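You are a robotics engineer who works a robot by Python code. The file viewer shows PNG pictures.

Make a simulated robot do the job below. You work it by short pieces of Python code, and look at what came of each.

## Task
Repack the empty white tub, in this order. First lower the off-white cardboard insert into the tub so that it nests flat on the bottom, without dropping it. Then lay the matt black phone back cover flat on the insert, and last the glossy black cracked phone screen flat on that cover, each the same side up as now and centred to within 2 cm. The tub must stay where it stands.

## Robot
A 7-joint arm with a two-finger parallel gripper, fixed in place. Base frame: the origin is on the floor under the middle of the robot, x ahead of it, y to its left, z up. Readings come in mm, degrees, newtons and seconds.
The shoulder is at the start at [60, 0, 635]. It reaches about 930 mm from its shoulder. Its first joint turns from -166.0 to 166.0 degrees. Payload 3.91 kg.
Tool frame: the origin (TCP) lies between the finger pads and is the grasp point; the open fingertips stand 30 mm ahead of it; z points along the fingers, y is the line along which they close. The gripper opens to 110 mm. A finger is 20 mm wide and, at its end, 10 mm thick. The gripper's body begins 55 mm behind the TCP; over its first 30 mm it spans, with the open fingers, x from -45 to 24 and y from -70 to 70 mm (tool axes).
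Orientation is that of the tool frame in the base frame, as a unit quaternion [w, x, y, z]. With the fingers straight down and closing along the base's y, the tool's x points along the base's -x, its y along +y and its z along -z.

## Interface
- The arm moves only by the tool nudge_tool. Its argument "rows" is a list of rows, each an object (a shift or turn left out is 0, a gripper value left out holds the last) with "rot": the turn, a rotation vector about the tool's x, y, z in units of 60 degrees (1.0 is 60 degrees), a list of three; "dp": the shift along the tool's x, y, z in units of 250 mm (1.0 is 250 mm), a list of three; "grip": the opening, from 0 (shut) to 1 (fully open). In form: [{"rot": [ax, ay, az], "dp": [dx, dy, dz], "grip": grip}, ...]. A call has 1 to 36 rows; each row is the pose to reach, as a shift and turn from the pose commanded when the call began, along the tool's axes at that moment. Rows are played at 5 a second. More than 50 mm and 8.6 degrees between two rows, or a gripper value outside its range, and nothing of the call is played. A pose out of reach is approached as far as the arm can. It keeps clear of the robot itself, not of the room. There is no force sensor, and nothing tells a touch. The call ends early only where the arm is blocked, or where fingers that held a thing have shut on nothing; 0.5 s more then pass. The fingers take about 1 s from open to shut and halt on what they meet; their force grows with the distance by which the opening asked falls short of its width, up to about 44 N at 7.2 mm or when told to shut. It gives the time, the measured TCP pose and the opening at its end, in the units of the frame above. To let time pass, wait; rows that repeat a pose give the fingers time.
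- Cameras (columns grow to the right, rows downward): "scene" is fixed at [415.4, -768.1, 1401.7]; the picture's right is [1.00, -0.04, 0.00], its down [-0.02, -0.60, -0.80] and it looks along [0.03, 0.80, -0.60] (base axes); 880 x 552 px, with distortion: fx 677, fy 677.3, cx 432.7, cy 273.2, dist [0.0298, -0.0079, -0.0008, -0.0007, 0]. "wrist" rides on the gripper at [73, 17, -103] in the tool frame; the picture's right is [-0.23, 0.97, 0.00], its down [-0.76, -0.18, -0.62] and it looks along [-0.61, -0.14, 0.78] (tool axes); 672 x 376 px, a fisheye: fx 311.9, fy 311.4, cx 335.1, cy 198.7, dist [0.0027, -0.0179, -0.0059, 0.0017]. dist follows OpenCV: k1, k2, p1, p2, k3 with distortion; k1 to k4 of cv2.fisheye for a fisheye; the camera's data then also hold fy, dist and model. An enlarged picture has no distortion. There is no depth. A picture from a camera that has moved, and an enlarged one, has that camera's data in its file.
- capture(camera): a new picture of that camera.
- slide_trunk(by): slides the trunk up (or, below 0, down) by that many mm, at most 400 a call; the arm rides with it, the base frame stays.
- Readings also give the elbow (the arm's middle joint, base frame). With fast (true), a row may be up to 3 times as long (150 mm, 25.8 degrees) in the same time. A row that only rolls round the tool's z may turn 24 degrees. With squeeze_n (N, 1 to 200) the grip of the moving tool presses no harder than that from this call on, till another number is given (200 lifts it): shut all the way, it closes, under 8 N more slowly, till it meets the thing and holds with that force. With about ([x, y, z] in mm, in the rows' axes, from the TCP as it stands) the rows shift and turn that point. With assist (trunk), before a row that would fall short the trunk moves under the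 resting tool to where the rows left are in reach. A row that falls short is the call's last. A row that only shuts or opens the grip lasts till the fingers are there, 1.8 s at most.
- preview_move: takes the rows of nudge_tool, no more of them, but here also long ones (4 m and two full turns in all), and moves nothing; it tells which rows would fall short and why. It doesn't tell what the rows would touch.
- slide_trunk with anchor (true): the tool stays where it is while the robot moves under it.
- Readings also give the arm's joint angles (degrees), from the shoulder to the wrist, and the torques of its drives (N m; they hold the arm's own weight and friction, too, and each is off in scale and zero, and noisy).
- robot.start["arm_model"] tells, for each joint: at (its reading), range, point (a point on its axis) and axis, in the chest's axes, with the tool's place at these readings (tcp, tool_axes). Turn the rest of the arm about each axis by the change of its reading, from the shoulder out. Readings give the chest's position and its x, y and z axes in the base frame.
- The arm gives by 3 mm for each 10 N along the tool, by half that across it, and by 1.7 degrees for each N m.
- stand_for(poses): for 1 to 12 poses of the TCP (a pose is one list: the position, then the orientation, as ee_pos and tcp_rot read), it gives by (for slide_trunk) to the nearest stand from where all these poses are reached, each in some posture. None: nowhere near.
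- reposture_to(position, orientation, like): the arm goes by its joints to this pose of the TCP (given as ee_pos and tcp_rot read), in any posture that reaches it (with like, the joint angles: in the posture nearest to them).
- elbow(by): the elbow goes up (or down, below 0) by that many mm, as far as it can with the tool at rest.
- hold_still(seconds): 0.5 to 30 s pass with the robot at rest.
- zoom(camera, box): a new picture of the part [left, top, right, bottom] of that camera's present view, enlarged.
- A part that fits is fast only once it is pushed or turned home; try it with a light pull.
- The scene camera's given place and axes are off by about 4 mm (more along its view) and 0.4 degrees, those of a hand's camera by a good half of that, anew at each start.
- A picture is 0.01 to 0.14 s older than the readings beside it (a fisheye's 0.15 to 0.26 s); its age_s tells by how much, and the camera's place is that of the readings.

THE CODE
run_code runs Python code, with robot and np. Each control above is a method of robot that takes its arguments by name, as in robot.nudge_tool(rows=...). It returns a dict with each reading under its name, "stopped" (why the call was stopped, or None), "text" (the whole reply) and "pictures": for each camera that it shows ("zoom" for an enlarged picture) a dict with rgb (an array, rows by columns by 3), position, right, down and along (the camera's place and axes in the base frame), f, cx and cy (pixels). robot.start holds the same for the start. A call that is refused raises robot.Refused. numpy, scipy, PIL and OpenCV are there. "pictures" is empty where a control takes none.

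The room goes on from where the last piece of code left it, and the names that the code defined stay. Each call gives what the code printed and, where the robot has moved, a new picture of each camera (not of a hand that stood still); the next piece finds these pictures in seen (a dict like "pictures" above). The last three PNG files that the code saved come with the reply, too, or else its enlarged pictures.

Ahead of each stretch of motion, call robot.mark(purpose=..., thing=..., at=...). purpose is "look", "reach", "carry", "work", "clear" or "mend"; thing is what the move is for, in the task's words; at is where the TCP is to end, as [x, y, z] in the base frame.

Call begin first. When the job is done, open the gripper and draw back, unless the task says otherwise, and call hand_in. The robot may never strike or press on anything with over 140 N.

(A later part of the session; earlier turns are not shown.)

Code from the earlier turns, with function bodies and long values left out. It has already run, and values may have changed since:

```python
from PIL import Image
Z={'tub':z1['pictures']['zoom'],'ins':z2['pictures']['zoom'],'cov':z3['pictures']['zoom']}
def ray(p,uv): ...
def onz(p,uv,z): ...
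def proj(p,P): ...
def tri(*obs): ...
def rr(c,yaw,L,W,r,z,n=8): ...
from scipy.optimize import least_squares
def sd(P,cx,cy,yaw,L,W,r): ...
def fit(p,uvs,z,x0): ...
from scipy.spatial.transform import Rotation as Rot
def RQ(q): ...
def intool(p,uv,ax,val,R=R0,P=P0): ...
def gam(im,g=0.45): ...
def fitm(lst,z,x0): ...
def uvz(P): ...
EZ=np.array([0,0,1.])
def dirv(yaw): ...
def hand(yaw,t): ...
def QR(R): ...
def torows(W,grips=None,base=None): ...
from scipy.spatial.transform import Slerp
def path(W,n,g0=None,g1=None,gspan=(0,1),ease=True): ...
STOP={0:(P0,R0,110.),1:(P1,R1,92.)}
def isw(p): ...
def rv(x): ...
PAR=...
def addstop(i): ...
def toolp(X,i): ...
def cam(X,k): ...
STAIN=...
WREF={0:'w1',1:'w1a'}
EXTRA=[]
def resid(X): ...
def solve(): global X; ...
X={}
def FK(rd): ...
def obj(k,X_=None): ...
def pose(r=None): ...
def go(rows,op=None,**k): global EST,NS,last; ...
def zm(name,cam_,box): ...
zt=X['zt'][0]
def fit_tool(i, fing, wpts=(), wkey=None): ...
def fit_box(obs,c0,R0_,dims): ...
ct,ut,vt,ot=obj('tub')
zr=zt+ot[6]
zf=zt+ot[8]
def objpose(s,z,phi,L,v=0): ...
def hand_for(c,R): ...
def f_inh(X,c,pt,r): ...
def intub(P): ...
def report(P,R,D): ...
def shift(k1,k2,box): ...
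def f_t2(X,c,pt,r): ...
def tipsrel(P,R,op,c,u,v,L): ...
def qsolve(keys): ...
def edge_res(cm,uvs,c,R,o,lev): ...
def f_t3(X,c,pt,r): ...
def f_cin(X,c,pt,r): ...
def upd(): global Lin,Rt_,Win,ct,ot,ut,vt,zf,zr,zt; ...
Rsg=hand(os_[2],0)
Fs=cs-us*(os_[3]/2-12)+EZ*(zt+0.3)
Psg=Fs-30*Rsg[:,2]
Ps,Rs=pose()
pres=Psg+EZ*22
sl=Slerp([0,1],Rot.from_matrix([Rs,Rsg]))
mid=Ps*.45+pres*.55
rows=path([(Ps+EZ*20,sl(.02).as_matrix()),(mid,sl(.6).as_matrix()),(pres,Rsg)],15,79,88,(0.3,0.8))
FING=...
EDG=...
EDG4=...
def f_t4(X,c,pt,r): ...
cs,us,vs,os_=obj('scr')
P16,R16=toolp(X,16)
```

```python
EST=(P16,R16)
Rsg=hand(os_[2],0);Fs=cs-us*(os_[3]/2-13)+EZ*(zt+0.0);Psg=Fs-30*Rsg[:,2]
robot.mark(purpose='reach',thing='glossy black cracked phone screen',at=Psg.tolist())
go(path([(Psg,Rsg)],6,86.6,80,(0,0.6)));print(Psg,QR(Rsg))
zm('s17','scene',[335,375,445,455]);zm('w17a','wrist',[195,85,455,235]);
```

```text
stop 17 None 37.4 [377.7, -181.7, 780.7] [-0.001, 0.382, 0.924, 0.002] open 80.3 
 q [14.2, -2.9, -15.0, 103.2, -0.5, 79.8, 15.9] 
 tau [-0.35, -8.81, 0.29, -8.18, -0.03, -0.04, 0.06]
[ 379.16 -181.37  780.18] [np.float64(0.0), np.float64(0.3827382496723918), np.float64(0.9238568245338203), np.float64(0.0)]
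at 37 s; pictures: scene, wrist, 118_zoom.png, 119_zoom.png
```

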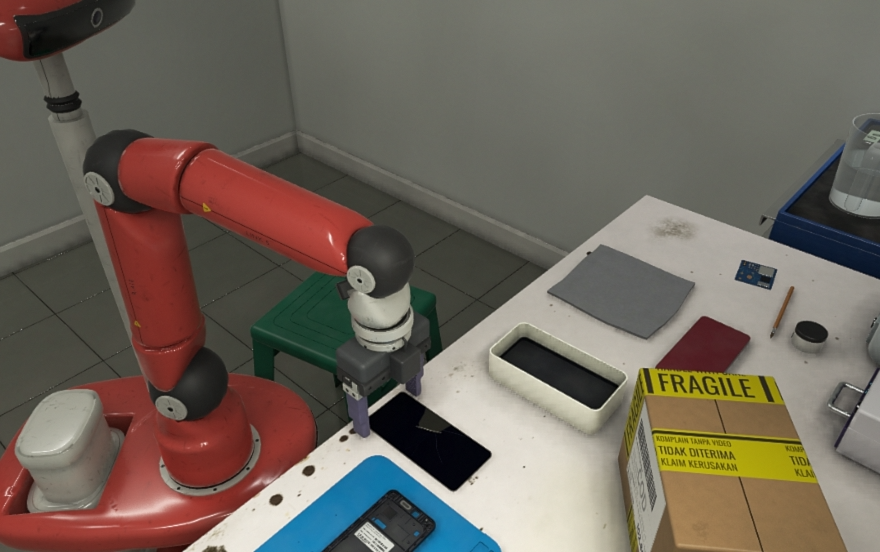

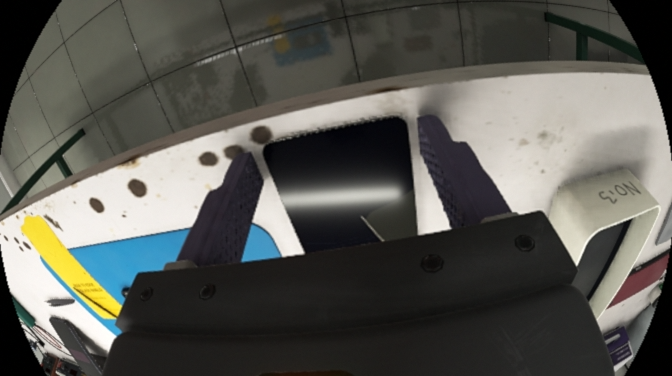

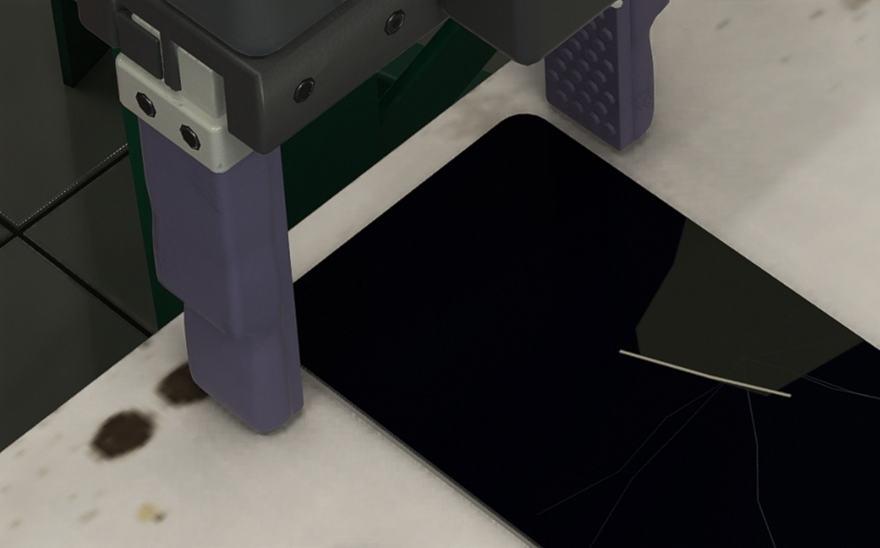

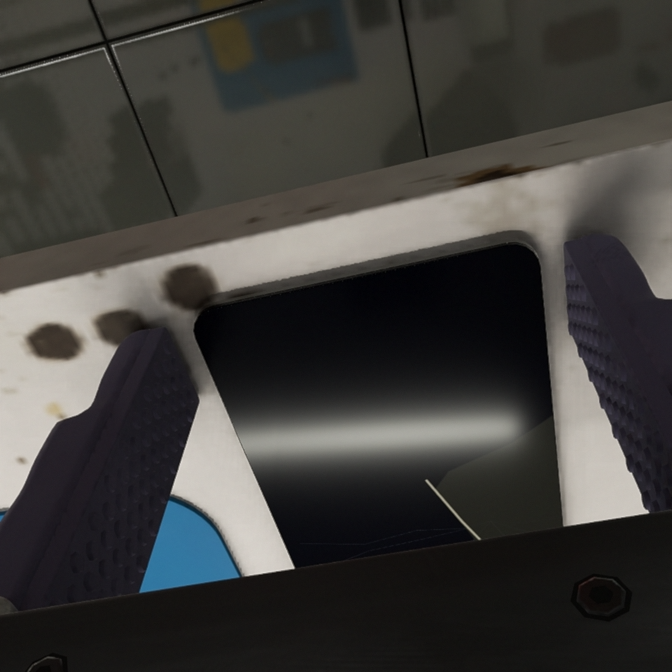

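```python
STOP[17]=(*STOP[17][:2],80.1);addstop(17);WREF[17]='w17a'
FING+=[('s17',(546,101),1,1),('s17',(620,151),-1,1),('s17',(303,409),-1,-1),('w17a',(564,243),1,1),('w17a',(166,326),1,-1),('w17a',(199,398),-1,-1)]
STAIN[0].append(('w17a',(54,342)));STAIN[2].append(('w17a',(20,460)))
EDG+=[('w17a',[(193,327),(245,453),(290,559),(541,270),(552,400),(563,515),(360,277),(470,252)],'scr','top',0),('w17a',[(360,265),(470,240)],'scr','bot',0)]
qsolve(['zt','scr','t17'])
cs,us,vs,os_=obj('scr');P17,R17=toolp(X,17);tipsrel(P17,R17,80,cs,us,vs,os_[3])
```

```text
zt [750.17] +- [0.37]
scr [ 423.95 -226.35  -44.98  153.8    71.12    6.72    3.01] +- [0.29 0.34 0.17 0.56 0.3  0.65 0.35]
t17 [ 0.52  0.23  0.43 -0.04 -0.06  0.01] +- [0.28 0.32 0.28 0.08 0.08 0.08]
rms 0.9474241337455186 max 4.589279511728566
1 1 [ 2.71 39.51  1.11]
1 -1 [  2.8  -40.49   0.85]
-1 1 [22.71 39.53  1.07]
-1 -1 [ 22.8  -40.47   0.81]
at 37 s; pictures: none, as the robot has not moved
```

```python
EST=(P17,R17);tgt=P17-EZ*0.8+vs*0.4
robot.mark(purpose='reach',thing='glossy black cracked phone screen',at=tgt.tolist())
rows=path([(tgt,R17)],1,80,77);rows.append(dict(rows[-1],grip=0.0))
go(rows,squeeze_n=18);print(tgt)
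zm('s18','scene',[335,375,500,495]);zm('w18a','wrist',[195,85,455,235]);
```

```text
stop 18 None 38.4 [379.0, -180.7, 781.1] [0.0, 0.382, 0.924, 0.0] open 70.1 
 q [14.1, -3.0, -14.8, 103.4, -0.7, 79.5, 16.2] 
 tau [-0.09, -8.31, 0.12, -7.6, 0.0, 0.32, 0.01]
[ 378.5  -181.19  780.33]
at 38 s; pictures: scene, wrist, 122_zoom.png, 123_zoom.png
```

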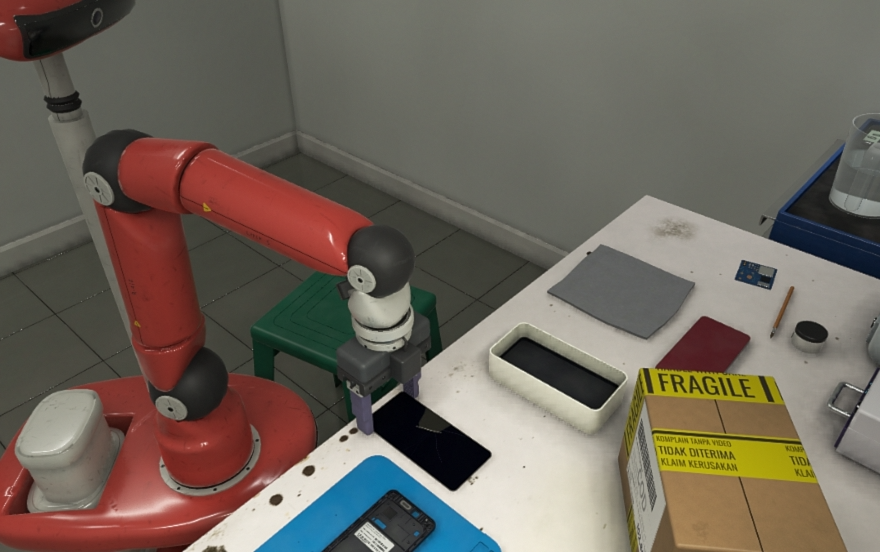

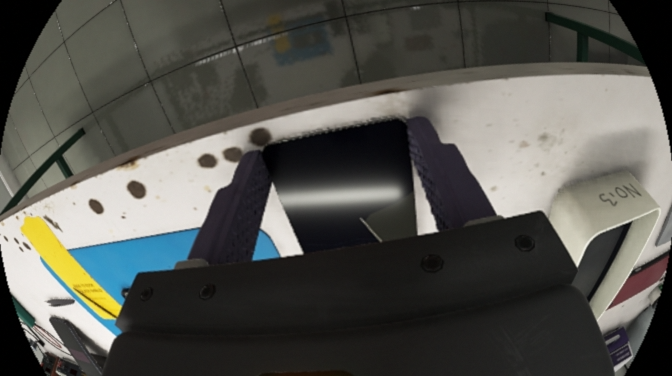

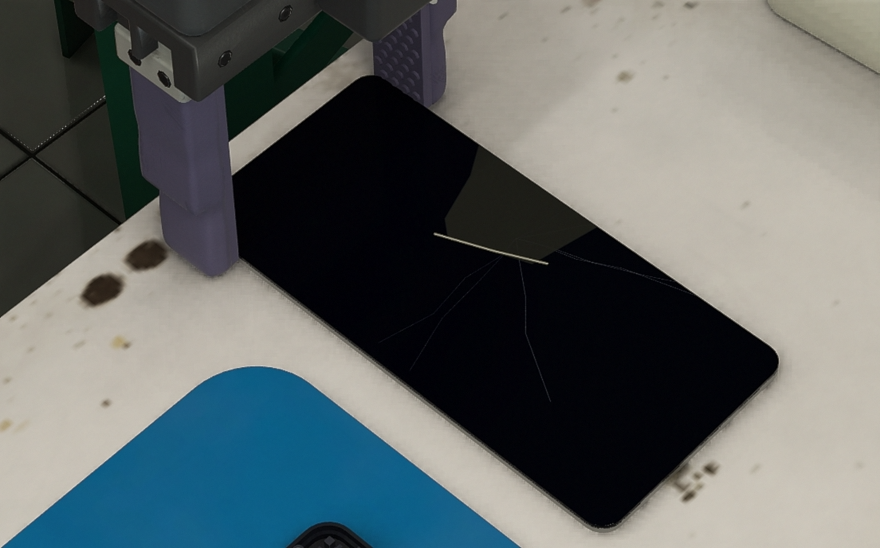

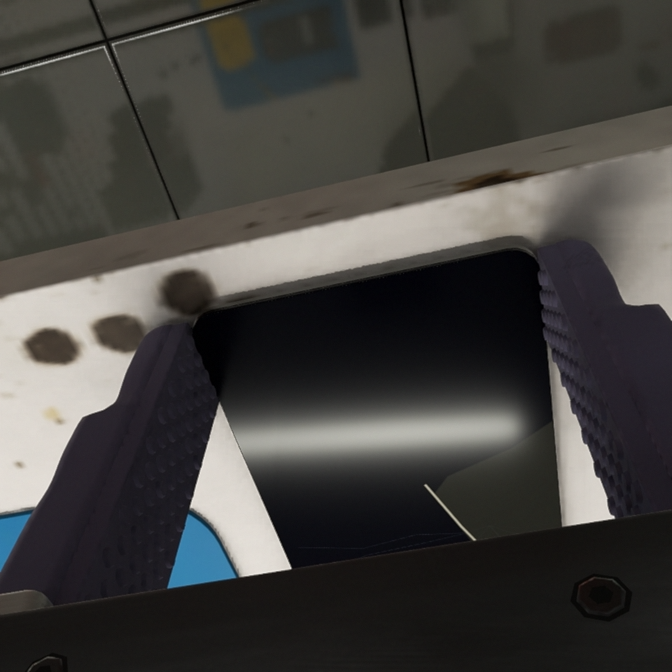

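```python
P18,R18=pose();P18[2]=zt+30.1
robot.mark(purpose='carry',thing='glossy black cracked phone screen',at=(ct-ut*60+EZ*826).tolist())
go(path([(pose()[0]+EZ*20,R18)],5),op=70.1)
zm('s19','scene',[335,365,500,485]);zm('w19a','wrist',[195,85,455,235]);
```

```text
stop 19 None 39.6 [381.0, -181.8, 798.5] [-0.001, 0.382, 0.924, 0.0] open 70.1 
 q [14.1, -2.8, -14.9, 100.1, -0.7, 82.8, 16.0] 
 tau [0.19, -7.99, -0.09, -8.87, 0.04, 0.12, -0.01]
at 40 s; pictures: scene, wrist, 126_zoom.png, 127_zoom.png
```

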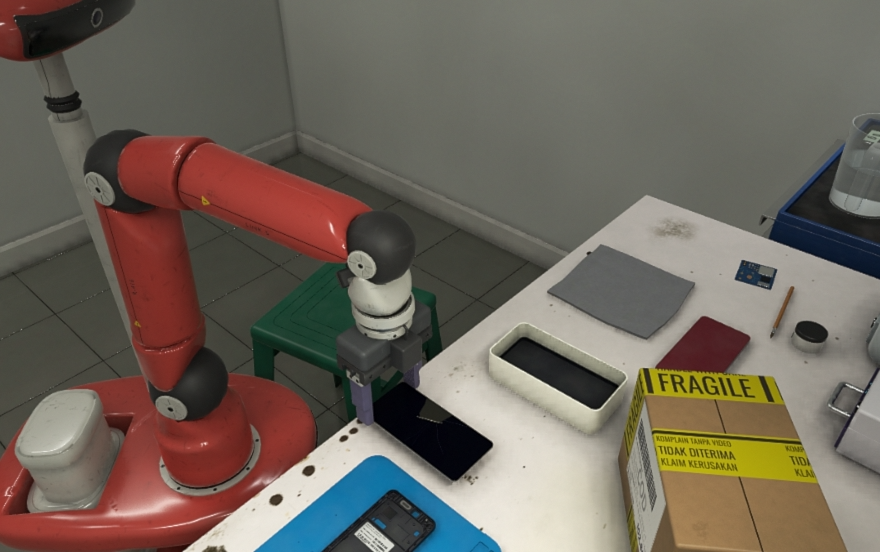

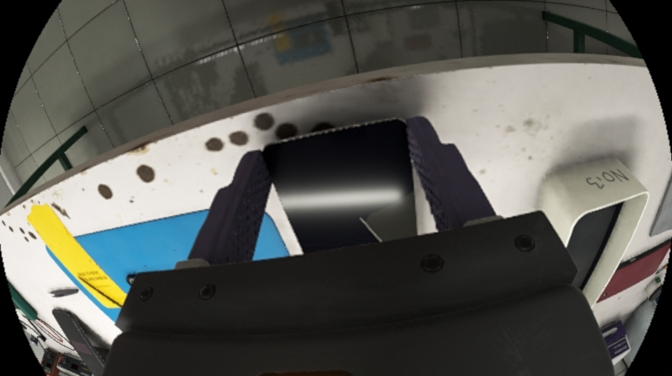

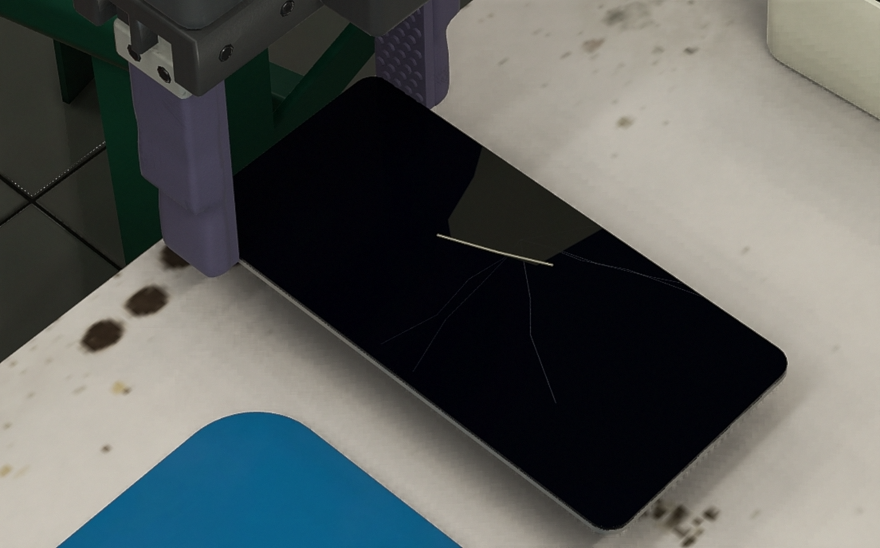

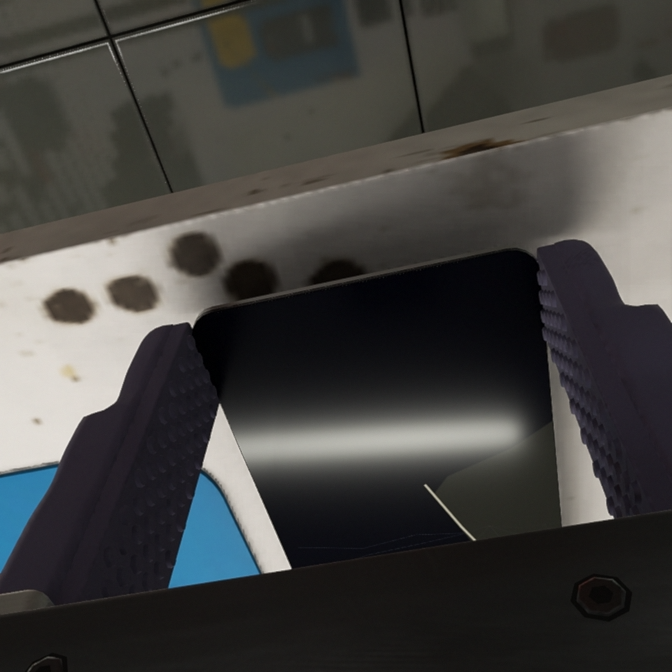

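```python
EDG[:]=[e for e in EDG if not(e[2]=='scr' and e[3]=='bot' and e[0] in('w16a','w17a'))]
addstop(19);WREF[19]='w19a'
STAIN[0].append(('w19a',(70,306)));STAIN[1].append(('w19a',(133,293)));STAIN[2].append(('w19a',(37,421)))
FING+=[('s19',(240,258),-1,-1)]
sP0,sR0=R18.T@(cs+EZ*zt-P18),R18.T@np.c_[us,vs,EZ]
PAR['sin']=(np.zeros(6),[2,2,.4,.3,.3,1])
SIN=[('w19a',[(245,460),(288,561),(552,400),(561,515),(360,281),(470,256),(250,305)],1),('s19',[(373,76),(300,126),(500,158),(700,294),(787,363),(700,453),(500,446),(300,303),(610,529)],1)]
def f_sin(X,c,pt,r):
    for k,uvs,t in SIN:
        P,R=toolp(X,Z[k]['stop']);r.extend(edge_res(c(k),uvs,P+R@(sP0+X['sin'][:3]),R@rv(X['sin'][3:])@sR0,X['scr'],t*X['scr'][6])/0.5)
EXTRA.append(f_sin)
addstop(15);WREF[15]='w15a'
EDG4+=[('w15a',[(80,373),(200,512),(260,579),(305,610),(400,594),(490,577),(514,500),(514,350),(300,298),(440,264),(150,335)],'top',0),('w15a',[(300,306),(440,271),(150,342),(508,500),(505,350)],'top',1),('w15a',[(150,166),(300,122),(390,96)],'bot',0)]
PAR['cpl']=(np.array([ct[0],ct[1],ot[2]]),[5,5,3])
CPL=[('s16c',[(200,257),(300,167),(382,115),(450,143),(650,246),(850,349)]),('s16d',[(200,37),(400,140),(600,242),(648,270)]),('w15a',[(170,365),(240,464),(295,540),(400,536),(460,524),(486,490),(479,380),(471,290)])]
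def f_cpl(X,c,pt,r):
    z=X['zt'][0]+X['tub'][8]+X['ins'][5]+X['cov'][6]
    for k,uvs in CPL: r.extend(sd(np.array([onz(c(k),uv,z) for uv in uvs]),*X['cpl'],*X['cov'][3:6])/0.4)
EXTRA.append(f_cpl)
qsolve(['zt','scr','cov','sin','dt3','t19','cpl','tub'])
r=[];f_cpl(X,lambda k:cam(X,k),None,r);print(np.array(r))
inP=sP0+X['sin'][:3];inR=rv(X['sin'][3:])@sR0;DS=X['scr'][[3,4,6]];DC=X['cov'][[3,4,6]]
zc=zf+X['ins'][5]+DC[2];ck,uk,vk,_=obj('cpl')
for su in(-1,1): print('cover',[intub(ck+uk*su*DC[0]/2+vk*sv*DC[1]/2+EZ*zc) for sv in(-1,1)])
```

```text
zt [750.44] +- [0.34]
tub [ 601.24 -147.86  -44.94  163.26   82.37   10.95   42.92    1.98    1.74] +- [0.25 0.23 0.11 0.28 0.16 0.26 0.14 0.07 0.19]
scr [ 424.06 -226.42  -44.93  152.52   71.49    5.88    2.31] +- [0.27 0.32 0.17 0.44 0.26 0.54 0.29]
cov [839.89 214.87  46.14 151.1   70.55   7.51   6.72] +- [0.47 0.51 0.11 0.34 0.19 0.4  0.1 ]
dt3 [-6.48 -1.44  1.64] +- [0.17 0.18 0.2 ]
t19 [-0.9   1.69 -0.25  0.02 -0.1  -0.06] +- [0.28 0.33 0.32 0.08 0.09 0.08]
sin [-0.6   0.25  0.11 -0.02  0.    0.  ] +- [0.29 0.25 0.33 0.27 0.23 0.34]
cpl [ 595.97 -148.36  -43.11] +- [0.31 0.29 0.16]
rms 0.9203719485601133 max 4.672424660648204
[-0.26 -0.29  0.77 -0.22  0.18  0.57 -0.54 -0.11  0.74 -0.11 -0.3   0.4
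  0.2   0.27 -0.35 -0.39  0.26 -0.62]
cover [array([  4.45, -34.02,  20.34]), array([ 4.21, 36.53, 20.34])]
cover [array([155.54, -33.51,  20.34]), array([155.31,  37.03,  20.34])]
at 40 s; pictures: none, as the robot has not moved
```

```python
EST=toolp(X,19);Ps,Rs=EST
Pa,Ra=hand_for(*objpose(3.6,zr+7+152.5*np.sin(np.radians(3)),3,DS[0],1.3));print(Ps,Pa)
sl=Slerp([0,1],Rot.from_matrix([Rs,Ra]))
m1=Ps*.8+Pa*.2;m1[2]=Pa[2]-6;m2=Ps*.45+Pa*.55;m2[2]=Pa[2]+8
rows=path([(m1,sl(.15).as_matrix()),(m2,sl(.5).as_matrix()),(Pa,Ra)],17)
for r in rows:
    p=Ps+Rs@np.array(r['dp'])*250;R=Rs@rv(np.array(r['rot'])*60);q=intub(p+R@(inP+inR@[76,36,0]))
    assert q[1]<-60 or q[2]>zr-zf+6,q
go(rows,op=70.1)
zm('s20','scene',[470,290,645,435]);zm('w20a','wrist',[215,45,455,235]);zm('s20b','scene',[555,350,645,425])
Image.fromarray(gam(Z['s20']['rgb'],.6)).save('a.png');Image.fromarray(gam(Z['w20a']['rgb'],.7)).save('b.png');Image.fromarray(gam(Z['s20b']['rgb'],.6)).save('c.png')
```

```text
[ 380.1  -180.11  798.25] [ 550.08 -105.01  837.91]
stop 20 None 43.3 [549.4, -106.0, 837.1] [-0.024, 0.372, 0.928, 0.008] open 70.1 
 q [7.1, 21.0, -8.9, 63.5, 4.4, 98.3, 28.7] 
 tau [-0.04, -17.05, -0.44, -8.04, 0.02, -0.01, 0.01]
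at 43 s; pictures: scene, wrist, a.png, b.png, c.png
```

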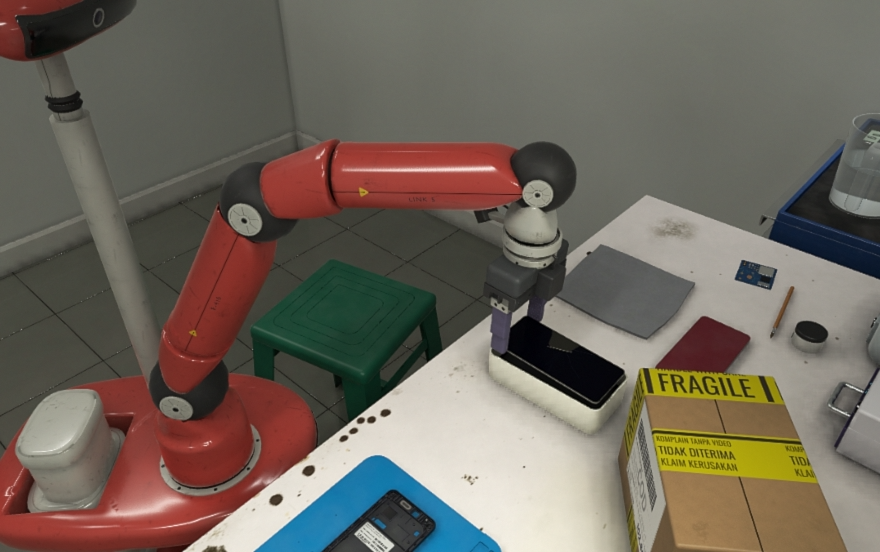

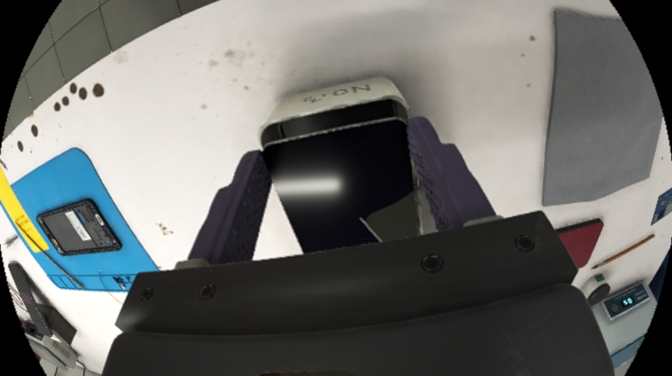

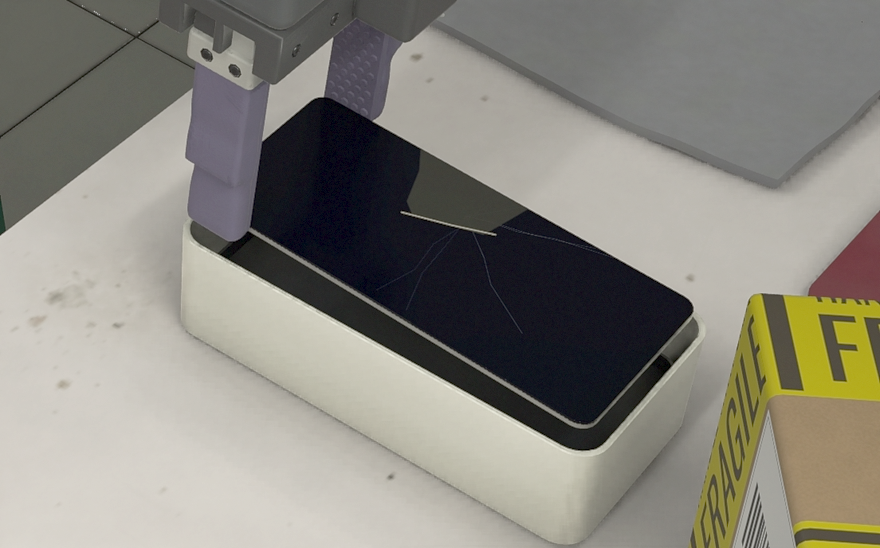

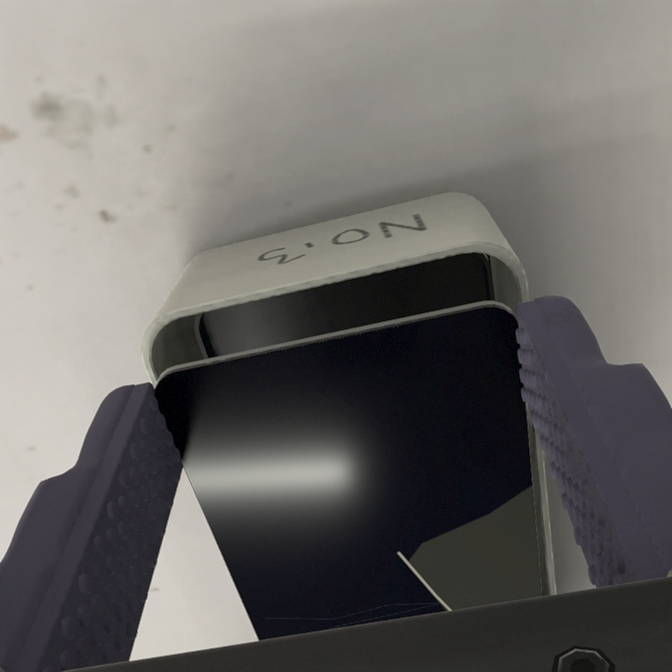

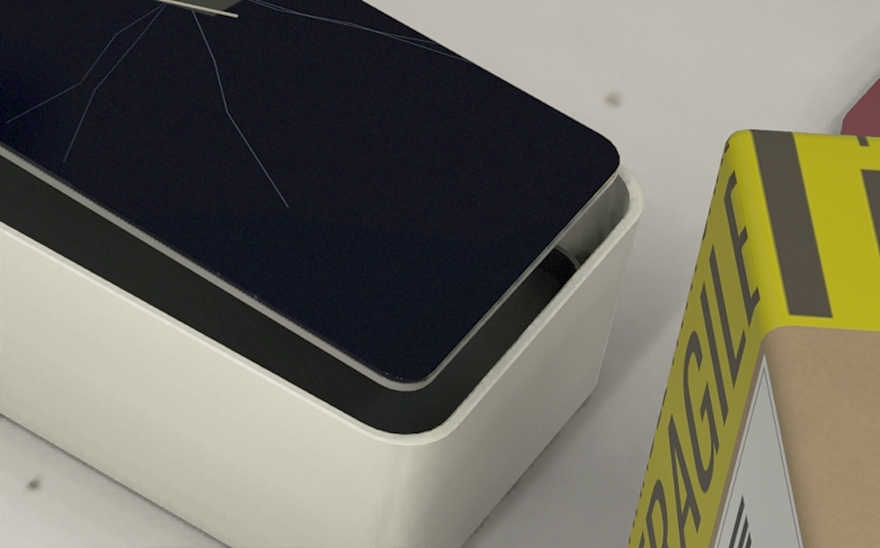

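```python
addstop(20);WREF[20]='w20a'
FING+=[('s20',(249,231),-1,-1)]
STAIN[7].append(('w20a',(105,215)))
SIN+=[('s20',[(322,97),(285,121),(450,165),(600,250)],1),('s20b',[(450,48),(570,116),(620,157),(540,259),(460,346),(410,383),(300,325),(100,205)],1),('s20b',[(410,391),(300,334),(100,214),(460,354)],0),('w20a',[(300,339),(440,310)],0),('w20a',[(300,346),(440,317)],1)]
EDG4+=[('w20a',[(142,350),(527,285),(555,580),(547,470),(300,283),(440,249),(190,310)],'top',0),('w20a',[(300,291),(440,257),(190,317),(151,350)],'top',1),('w20a',[(250,237),(340,214),(420,196)],'bot',0)]
qsolve(['zt','scr','cov','sin','dt3','t20','cpl','tub'])
def updS():
    global inP,inR,DS,DC,zc,ck,uk,vk
    inP=sP0+X['sin'][:3];inR=rv(X['sin'][3:])@sR0;DS=X['scr'][[3,4,6]];DC=X['cov'][[3,4,6]]
    zc=zf+X['ins'][5]+DC[2];ck,uk,vk,_=obj('cpl')
    for su in(-1,1): print('cover',[intub(ck+uk*su*DC[0]/2+vk*sv*DC[1]/2+EZ*zc) for sv in(-1,1)])
updS();report(*toolp(X,20),DS)
```

```text
zt [750.37] +- [0.32]
tub [ 601.22 -147.77  -44.93  163.19   82.37   10.91   42.95    1.97    1.76] +- [0.24 0.23 0.11 0.27 0.16 0.26 0.13 0.07 0.19]
scr [ 424.04 -226.36  -44.92  152.53   71.55    6.01    2.35] +- [0.27 0.31 0.17 0.37 0.24 0.45 0.23]
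cov [839.89 214.92  46.14 151.09  70.54   7.51   6.72] +- [0.46 0.51 0.11 0.34 0.19 0.4  0.1 ]
dt3 [-6.38 -1.49  1.74] +- [0.15 0.16 0.17]
sin [-0.51  0.35 -0.08 -0.28  0.03 -0.05] +- [0.21 0.23 0.3  0.23 0.19 0.27]
cpl [ 595.96 -148.3   -43.1 ] +- [0.3  0.28 0.16]
t20 [ 0.51 -0.29  0.33 -0.05 -0.07  0.03] +- [0.23 0.25 0.3  0.08 0.08 0.08]
rms 0.9090278395051844 max 4.738559065498831
cover [array([  4.3 , -33.92,  20.36]), array([ 4.19, 36.62, 20.36])]
cover [array([155.39, -33.69,  20.36]), array([155.28,  36.85,  20.36])]
tub inside 159.24287076295508 78.42887579007703 41.18639517443842
-1 0 [array([  4.  , -35.39,  55.86]), array([ 4.61, 36.16, 56.  ])]
-1 1 [array([  4.12, -35.39,  58.2 ]), array([ 4.73, 36.15, 58.35])]
1 0 [array([156.34, -36.67,  48.31]), array([156.95,  34.88,  48.45])]
1 1 [array([156.45, -36.68,  50.65]), array([157.06,  34.87,  50.79])]
tip 1 [array([  5.68, -38.4 ,  55.94]), array([ 6.32, 39.59, 55.72])]
tip -1 [array([ 25.66, -38.57,  54.96]), array([26.29, 39.43, 54.74])]
at 43 s; pictures: none, as the robot has not moved
```

```python
EST=toolp(X,20)
Pb,Rb=hand_for(*objpose(5.6,zf+46.8+1.5,10.0,DS[0],1.2))
robot.mark(purpose='carry',thing='glossy black cracked phone screen',at=Pb.tolist())
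go(path([(Pb,Rb)],8),op=70.1);print(Pb)
zm('s21','scene',[470,290,645,435]);zm('w21a','wrist',[215,45,455,235]);zm('s21b','scene',[555,350,645,425])
print(shift('s20','s21',(520,470,640,548)))
Image.fromarray(gam(Z['s21']['rgb'],.6)).save('a.png');Image.fromarray(gam(Z['w21a']['rgb'],.7)).save('b.png');Image.fromarray(gam(Z['s21b']['rgb'],.6)).save('c.png')
```

```text
stop 21 None 45.2 [555.3, -108.9, 829.3] [-0.084, 0.364, 0.927, 0.029] open 70.1 
 q [9.6, 25.9, -8.3, 57.8, 8.0, 105.7, 27.1] 
 tau [0.09, -18.21, -0.64, -7.91, 0.06, 0.15, -0.03]
[ 554.12 -108.89  827.93]
(0.9790287980632354, array([ 0.59, -0.4 ], dtype=float32))
at 45 s; pictures: scene, wrist, a.png, b.png, c.png
```

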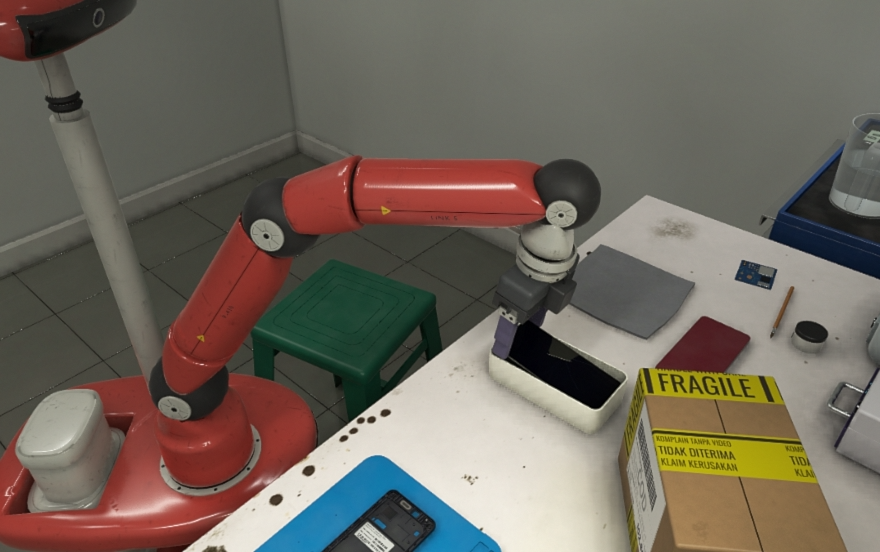

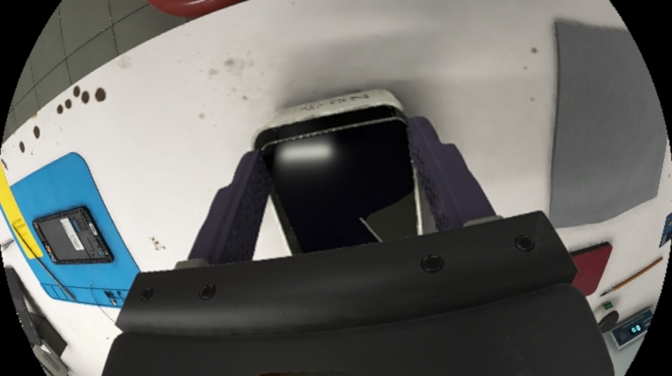

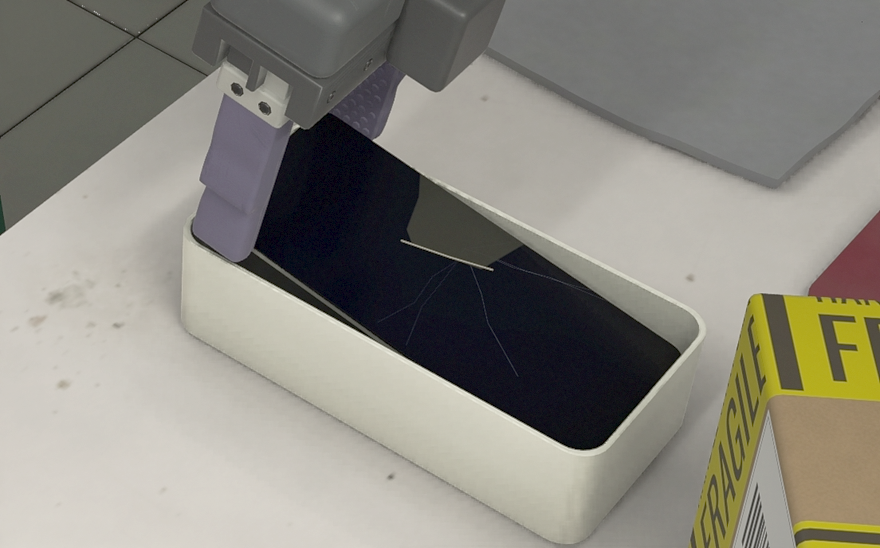

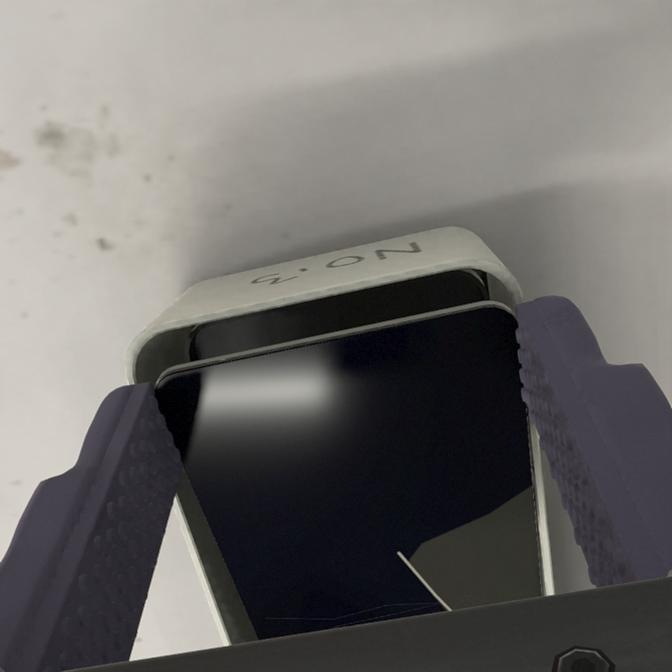

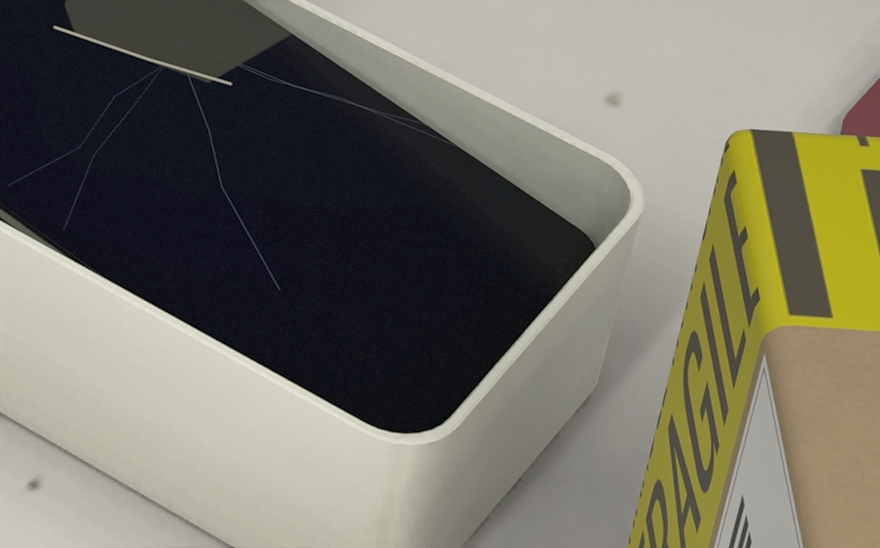

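```python
addstop(21);WREF[21]='w21a'
FING+=[('s21',(251,252),-1,-1)]
STAIN[7].append(('w21a',(103,244)))
SIN+=[('s21',[(400,158),(470,204)],1),('s21b',[(300,39),(450,141),(560,215),(590,237)],1)]
EDG4+=[('w21a',[(125,357),(220,640),(190,552),(553,580),(545,470),(300,290),(440,260),(190,317)],'top',0),('w21a',[(300,298),(440,268),(190,325),(134,357),(228,638)],'top',1),('w21a',[(250,269),(340,247),(420,230)],'bot',0)]
qsolve(['scr','sin','dt3','t21','cpl'])
updS();report(*toolp(X,21),DS)
```

```text
scr [ 424.1  -226.42  -44.92  152.68   71.58    6.19    2.38] +- [0.26 0.3  0.17 0.37 0.23 0.44 0.23]
dt3 [-6.47 -1.51  1.8 ] +- [0.15 0.16 0.16]
sin [-0.53  0.44 -0.16 -0.3   0.02  0.12] +- [0.21 0.22 0.3  0.23 0.19 0.25]
cpl [ 596.   -148.33  -43.09] +- [0.29 0.27 0.16]
t21 [-0.58  0.76 -1.12  0.07 -0.09 -0.05] +- [0.23 0.25 0.3  0.08 0.09 0.08]
rms 0.9146710618781051 max 4.807333410526022
cover [array([  4.33, -33.82,  20.38]), array([ 4.29, 36.74, 20.38])]
cover [array([155.41, -33.72,  20.38]), array([155.37,  36.84,  20.38])]
tub inside 159.3347085183063 78.51646878700963 41.20900705526458
-1 0 [array([  5.42, -33.3 ,  48.71]), array([ 5.4 , 38.28, 48.65])]
-1 1 [array([  5.84, -33.3 ,  51.06]), array([ 5.82, 38.28, 51.  ])]
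1 0 [array([155.69, -33.29,  21.7 ]), array([155.67,  38.29,  21.64])]
1 1 [array([156.11, -33.28,  24.05]), array([156.09,  38.3 ,  23.99])]
tip 1 [array([  7.27, -36.58,  48.5 ]), array([ 6.96, 41.42, 48.07])]
tip -1 [array([ 26.96, -36.52,  44.97]), array([26.64, 41.48, 44.54])]
at 45 s; pictures: none, as the robot has not moved
```

```python
EST=toolp(X,21)
Pd=EST[0]-EZ*1.3+ut*0.7-vt*0.9
robot.mark(purpose='carry',thing='glossy black cracked phone screen',at=Pd.tolist())
go(path([(Pd,EST[1])],2),op=70.1)
zm('s22','scene',[470,290,645,435]);zm('w22a','wrist',[215,45,455,235]);zm('s22b','scene',[555,350,645,425])
d1=shift('s21','s22',(195,60,300,215))[1];d2=shift('w21a','w22a',(230,215,480,290))[1];d3=shift('w21a','w22a',(20,100,160,270))[1];d4=shift('s21b','s22b',(300,380,680,548))[1]
print(d1,d2,d3,d4)
P21,R21=toolp(X,21);fp=P21+R21@[0,-48,-20];tp=ct-ut*ot[3]/2+EZ*(zt+25);sp=tri(*[(cam(X,k),uv) for k,uv in STAIN[7]])[0]
cS,cW=cam(X,'s21'),cam(X,'w21a')
s=least_squares(lambda d:np.r_[(proj(cS,fp+d)-proj(cS,fp))[0]-d1,(proj(cW,tp-d)-proj(cW,tp))[0]-d2,(proj(cW,sp-d)-proj(cW,sp))[0]-d3],np.zeros(3))
print(Rt_.T@s.x,s.fun);report(P21+s.x,R21,DS)
```

```text
stop 22 None 45.7 [554.5, -109.9, 828.1] [-0.084, 0.364, 0.927, 0.029] open 70.1 
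 q [9.6, 25.9, -8.3, 58.0, 8.0, 105.5, 27.0] 
 tau [0.17, -18.82, -0.65, -7.91, 0.06, 0.16, -0.02]
[-0.54  3.07] [ 3.68 -2.22] [ 1.96 -2.6 ] [ 0. -0.]
[ 0.44 -0.91 -0.5 ] [-0.07  0.09 -0.22 -0.28  0.18  0.3 ]
tub inside 159.3347085183063 78.51646878700963 41.20900705526458
-1 0 [array([  5.86, -34.21,  48.22]), array([ 5.85, 37.37, 48.16])]
-1 1 [array([  6.29, -34.21,  50.56]), array([ 6.27, 37.37, 50.5 ])]
1 0 [array([156.13, -34.2 ,  21.2 ]), array([156.12,  37.38,  21.14])]
1 1 [array([156.55, -34.2 ,  23.55]), array([156.54,  37.38,  23.49])]
tip 1 [array([  7.72, -37.49,  48.  ]), array([ 7.4 , 40.51, 47.58])]
tip -1 [array([ 27.4 , -37.43,  44.47]), array([27.09, 40.57, 44.04])]
at 46 s; pictures: scene, wrist, 140_zoom.png, 141_zoom.png, 142_zoom.png
```

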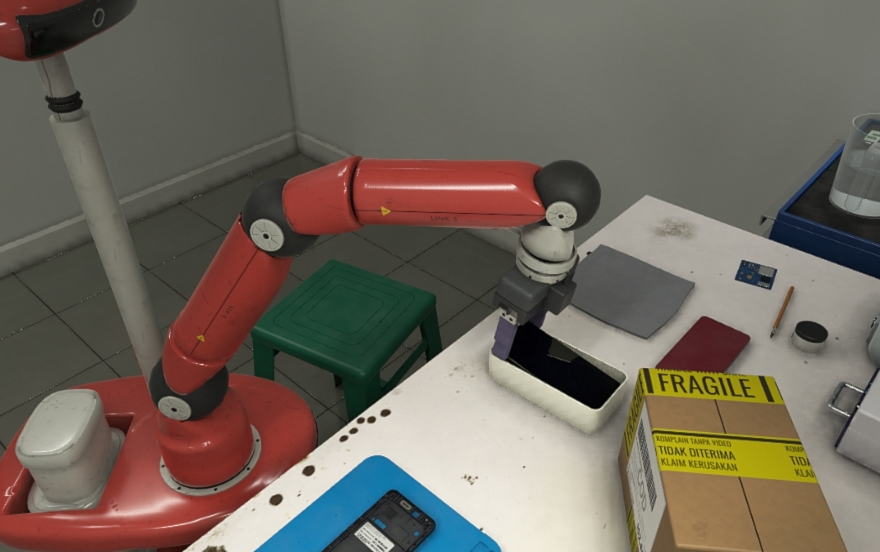

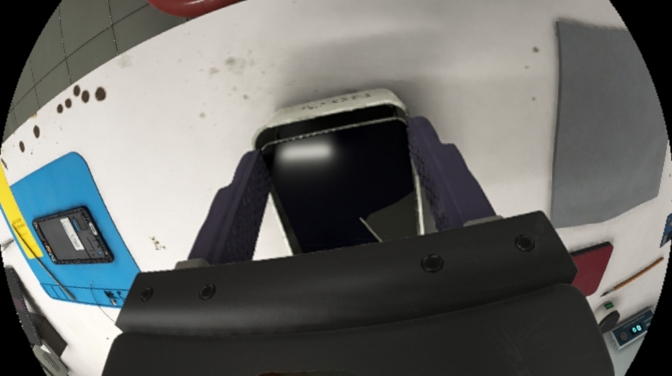

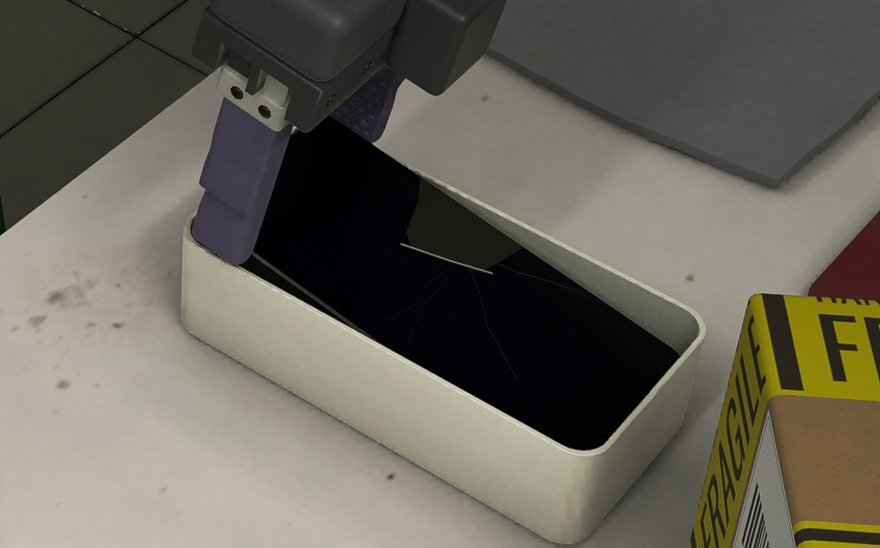

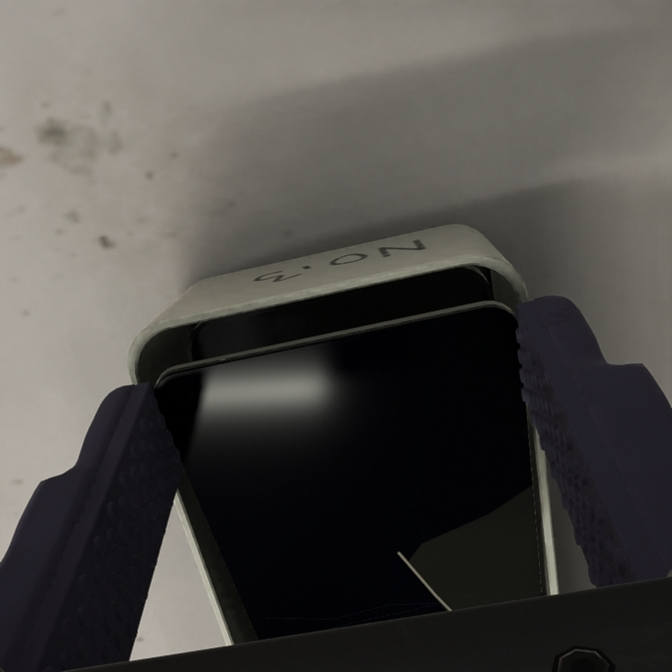

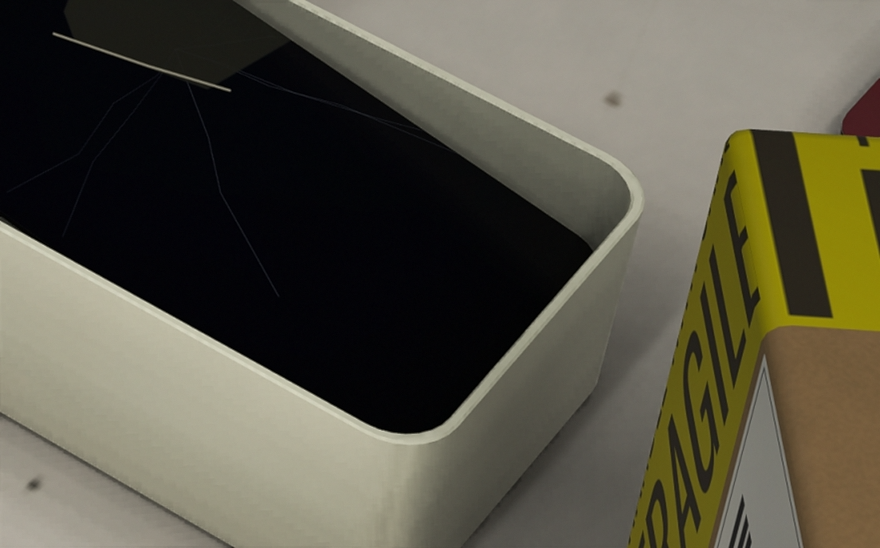

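```python
Pn,Rn=pose()
robot.mark(purpose='clear',thing='glossy black cracked phone screen',at=Pn.tolist())
go([{'grip':76/110}])
zm('s23','scene',[470,290,645,435]);zm('s23b','scene',[555,350,645,425])
print(shift('s22b','s23b',(300,450,680,548)))
Image.fromarray(gam(Z['s23']['rgb'],.6)).save('a.png')
```

```text
stop 23 None 46.9 [554.4, -109.4, 827.3] [-0.085, 0.365, 0.927, 0.028] open 76.4 
 q [9.6, 26.1, -8.3, 57.6, 7.9, 105.8, 27.1] 
 tau [0.02, -18.07, -0.5, -8.01, 0.06, 0.27, 0.0]
(0.9999282601396717, array([-0.  , -0.01], dtype=float32))
at 47 s; pictures: scene, wrist, a.png
```

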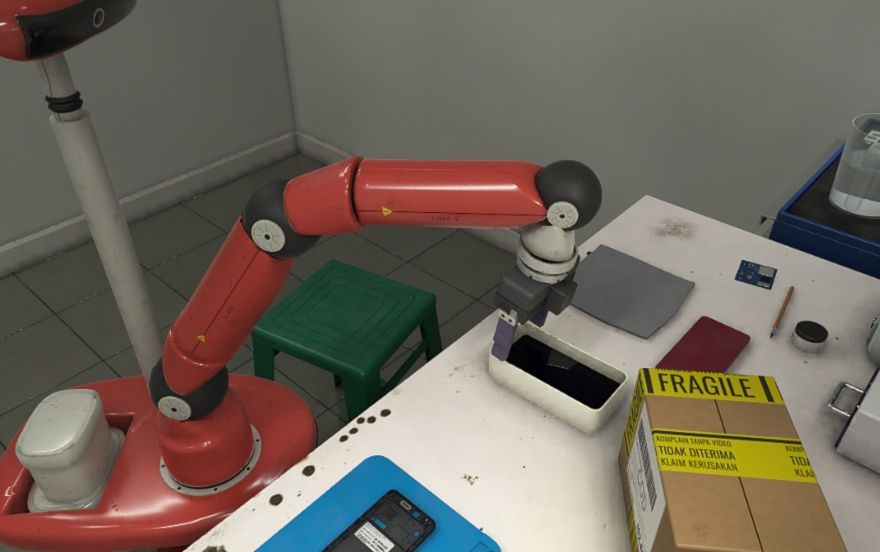

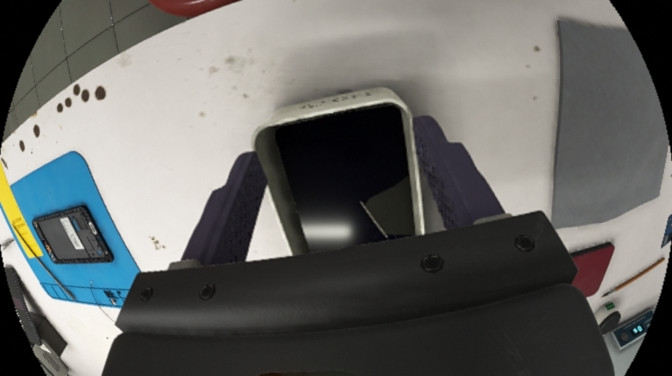

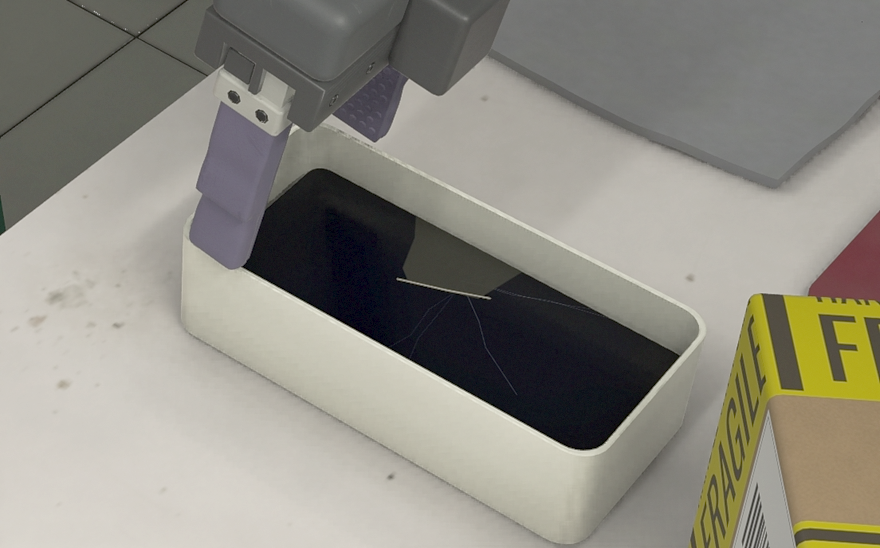

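```python
zm('w23a','wrist',[215,45,455,235])
Ps,Rs=pose();Pe=Ps+EZ*115-ut*55;Re=hand(ot[2],5)
sl=Slerp([0,1],Rot.from_matrix([Rs,Re]))
rows=path([(Ps+EZ*25,sl(.05).as_matrix()),(Pe,Re)],10,76,110,(0.2,0.9))
for r in rows[:2]: r.pop('grip')
robot.mark(purpose='clear',thing='glossy black cracked phone screen',at=Pe.tolist())
go(rows,op=110)
zm('s24','scene',[480,305,645,440]);zm('w24a','wrist',[260,110,420,270])
Image.fromarray(gam(Z['s24']['rgb'],.6)).save('a.png');Image.fromarray(gam(Z['w24a']['rgb'],.7)).save('b.png');Image.fromarray(gam(Z['w23a']['rgb'],.7)).save('c.png')
```

```text
stop 24 None 49.3 [512.6, -72.9, 942.2] [0.042, 0.366, 0.93, -0.013] open 110.0 
 q [2.4, 15.1, -8.7, 53.8, 0.1, 106.8, 32.2] 
 tau [-0.29, -14.33, -0.21, -7.4, -0.04, 0.02, 0.05]
at 49 s; pictures: scene, wrist, a.png, b.png, c.png
```

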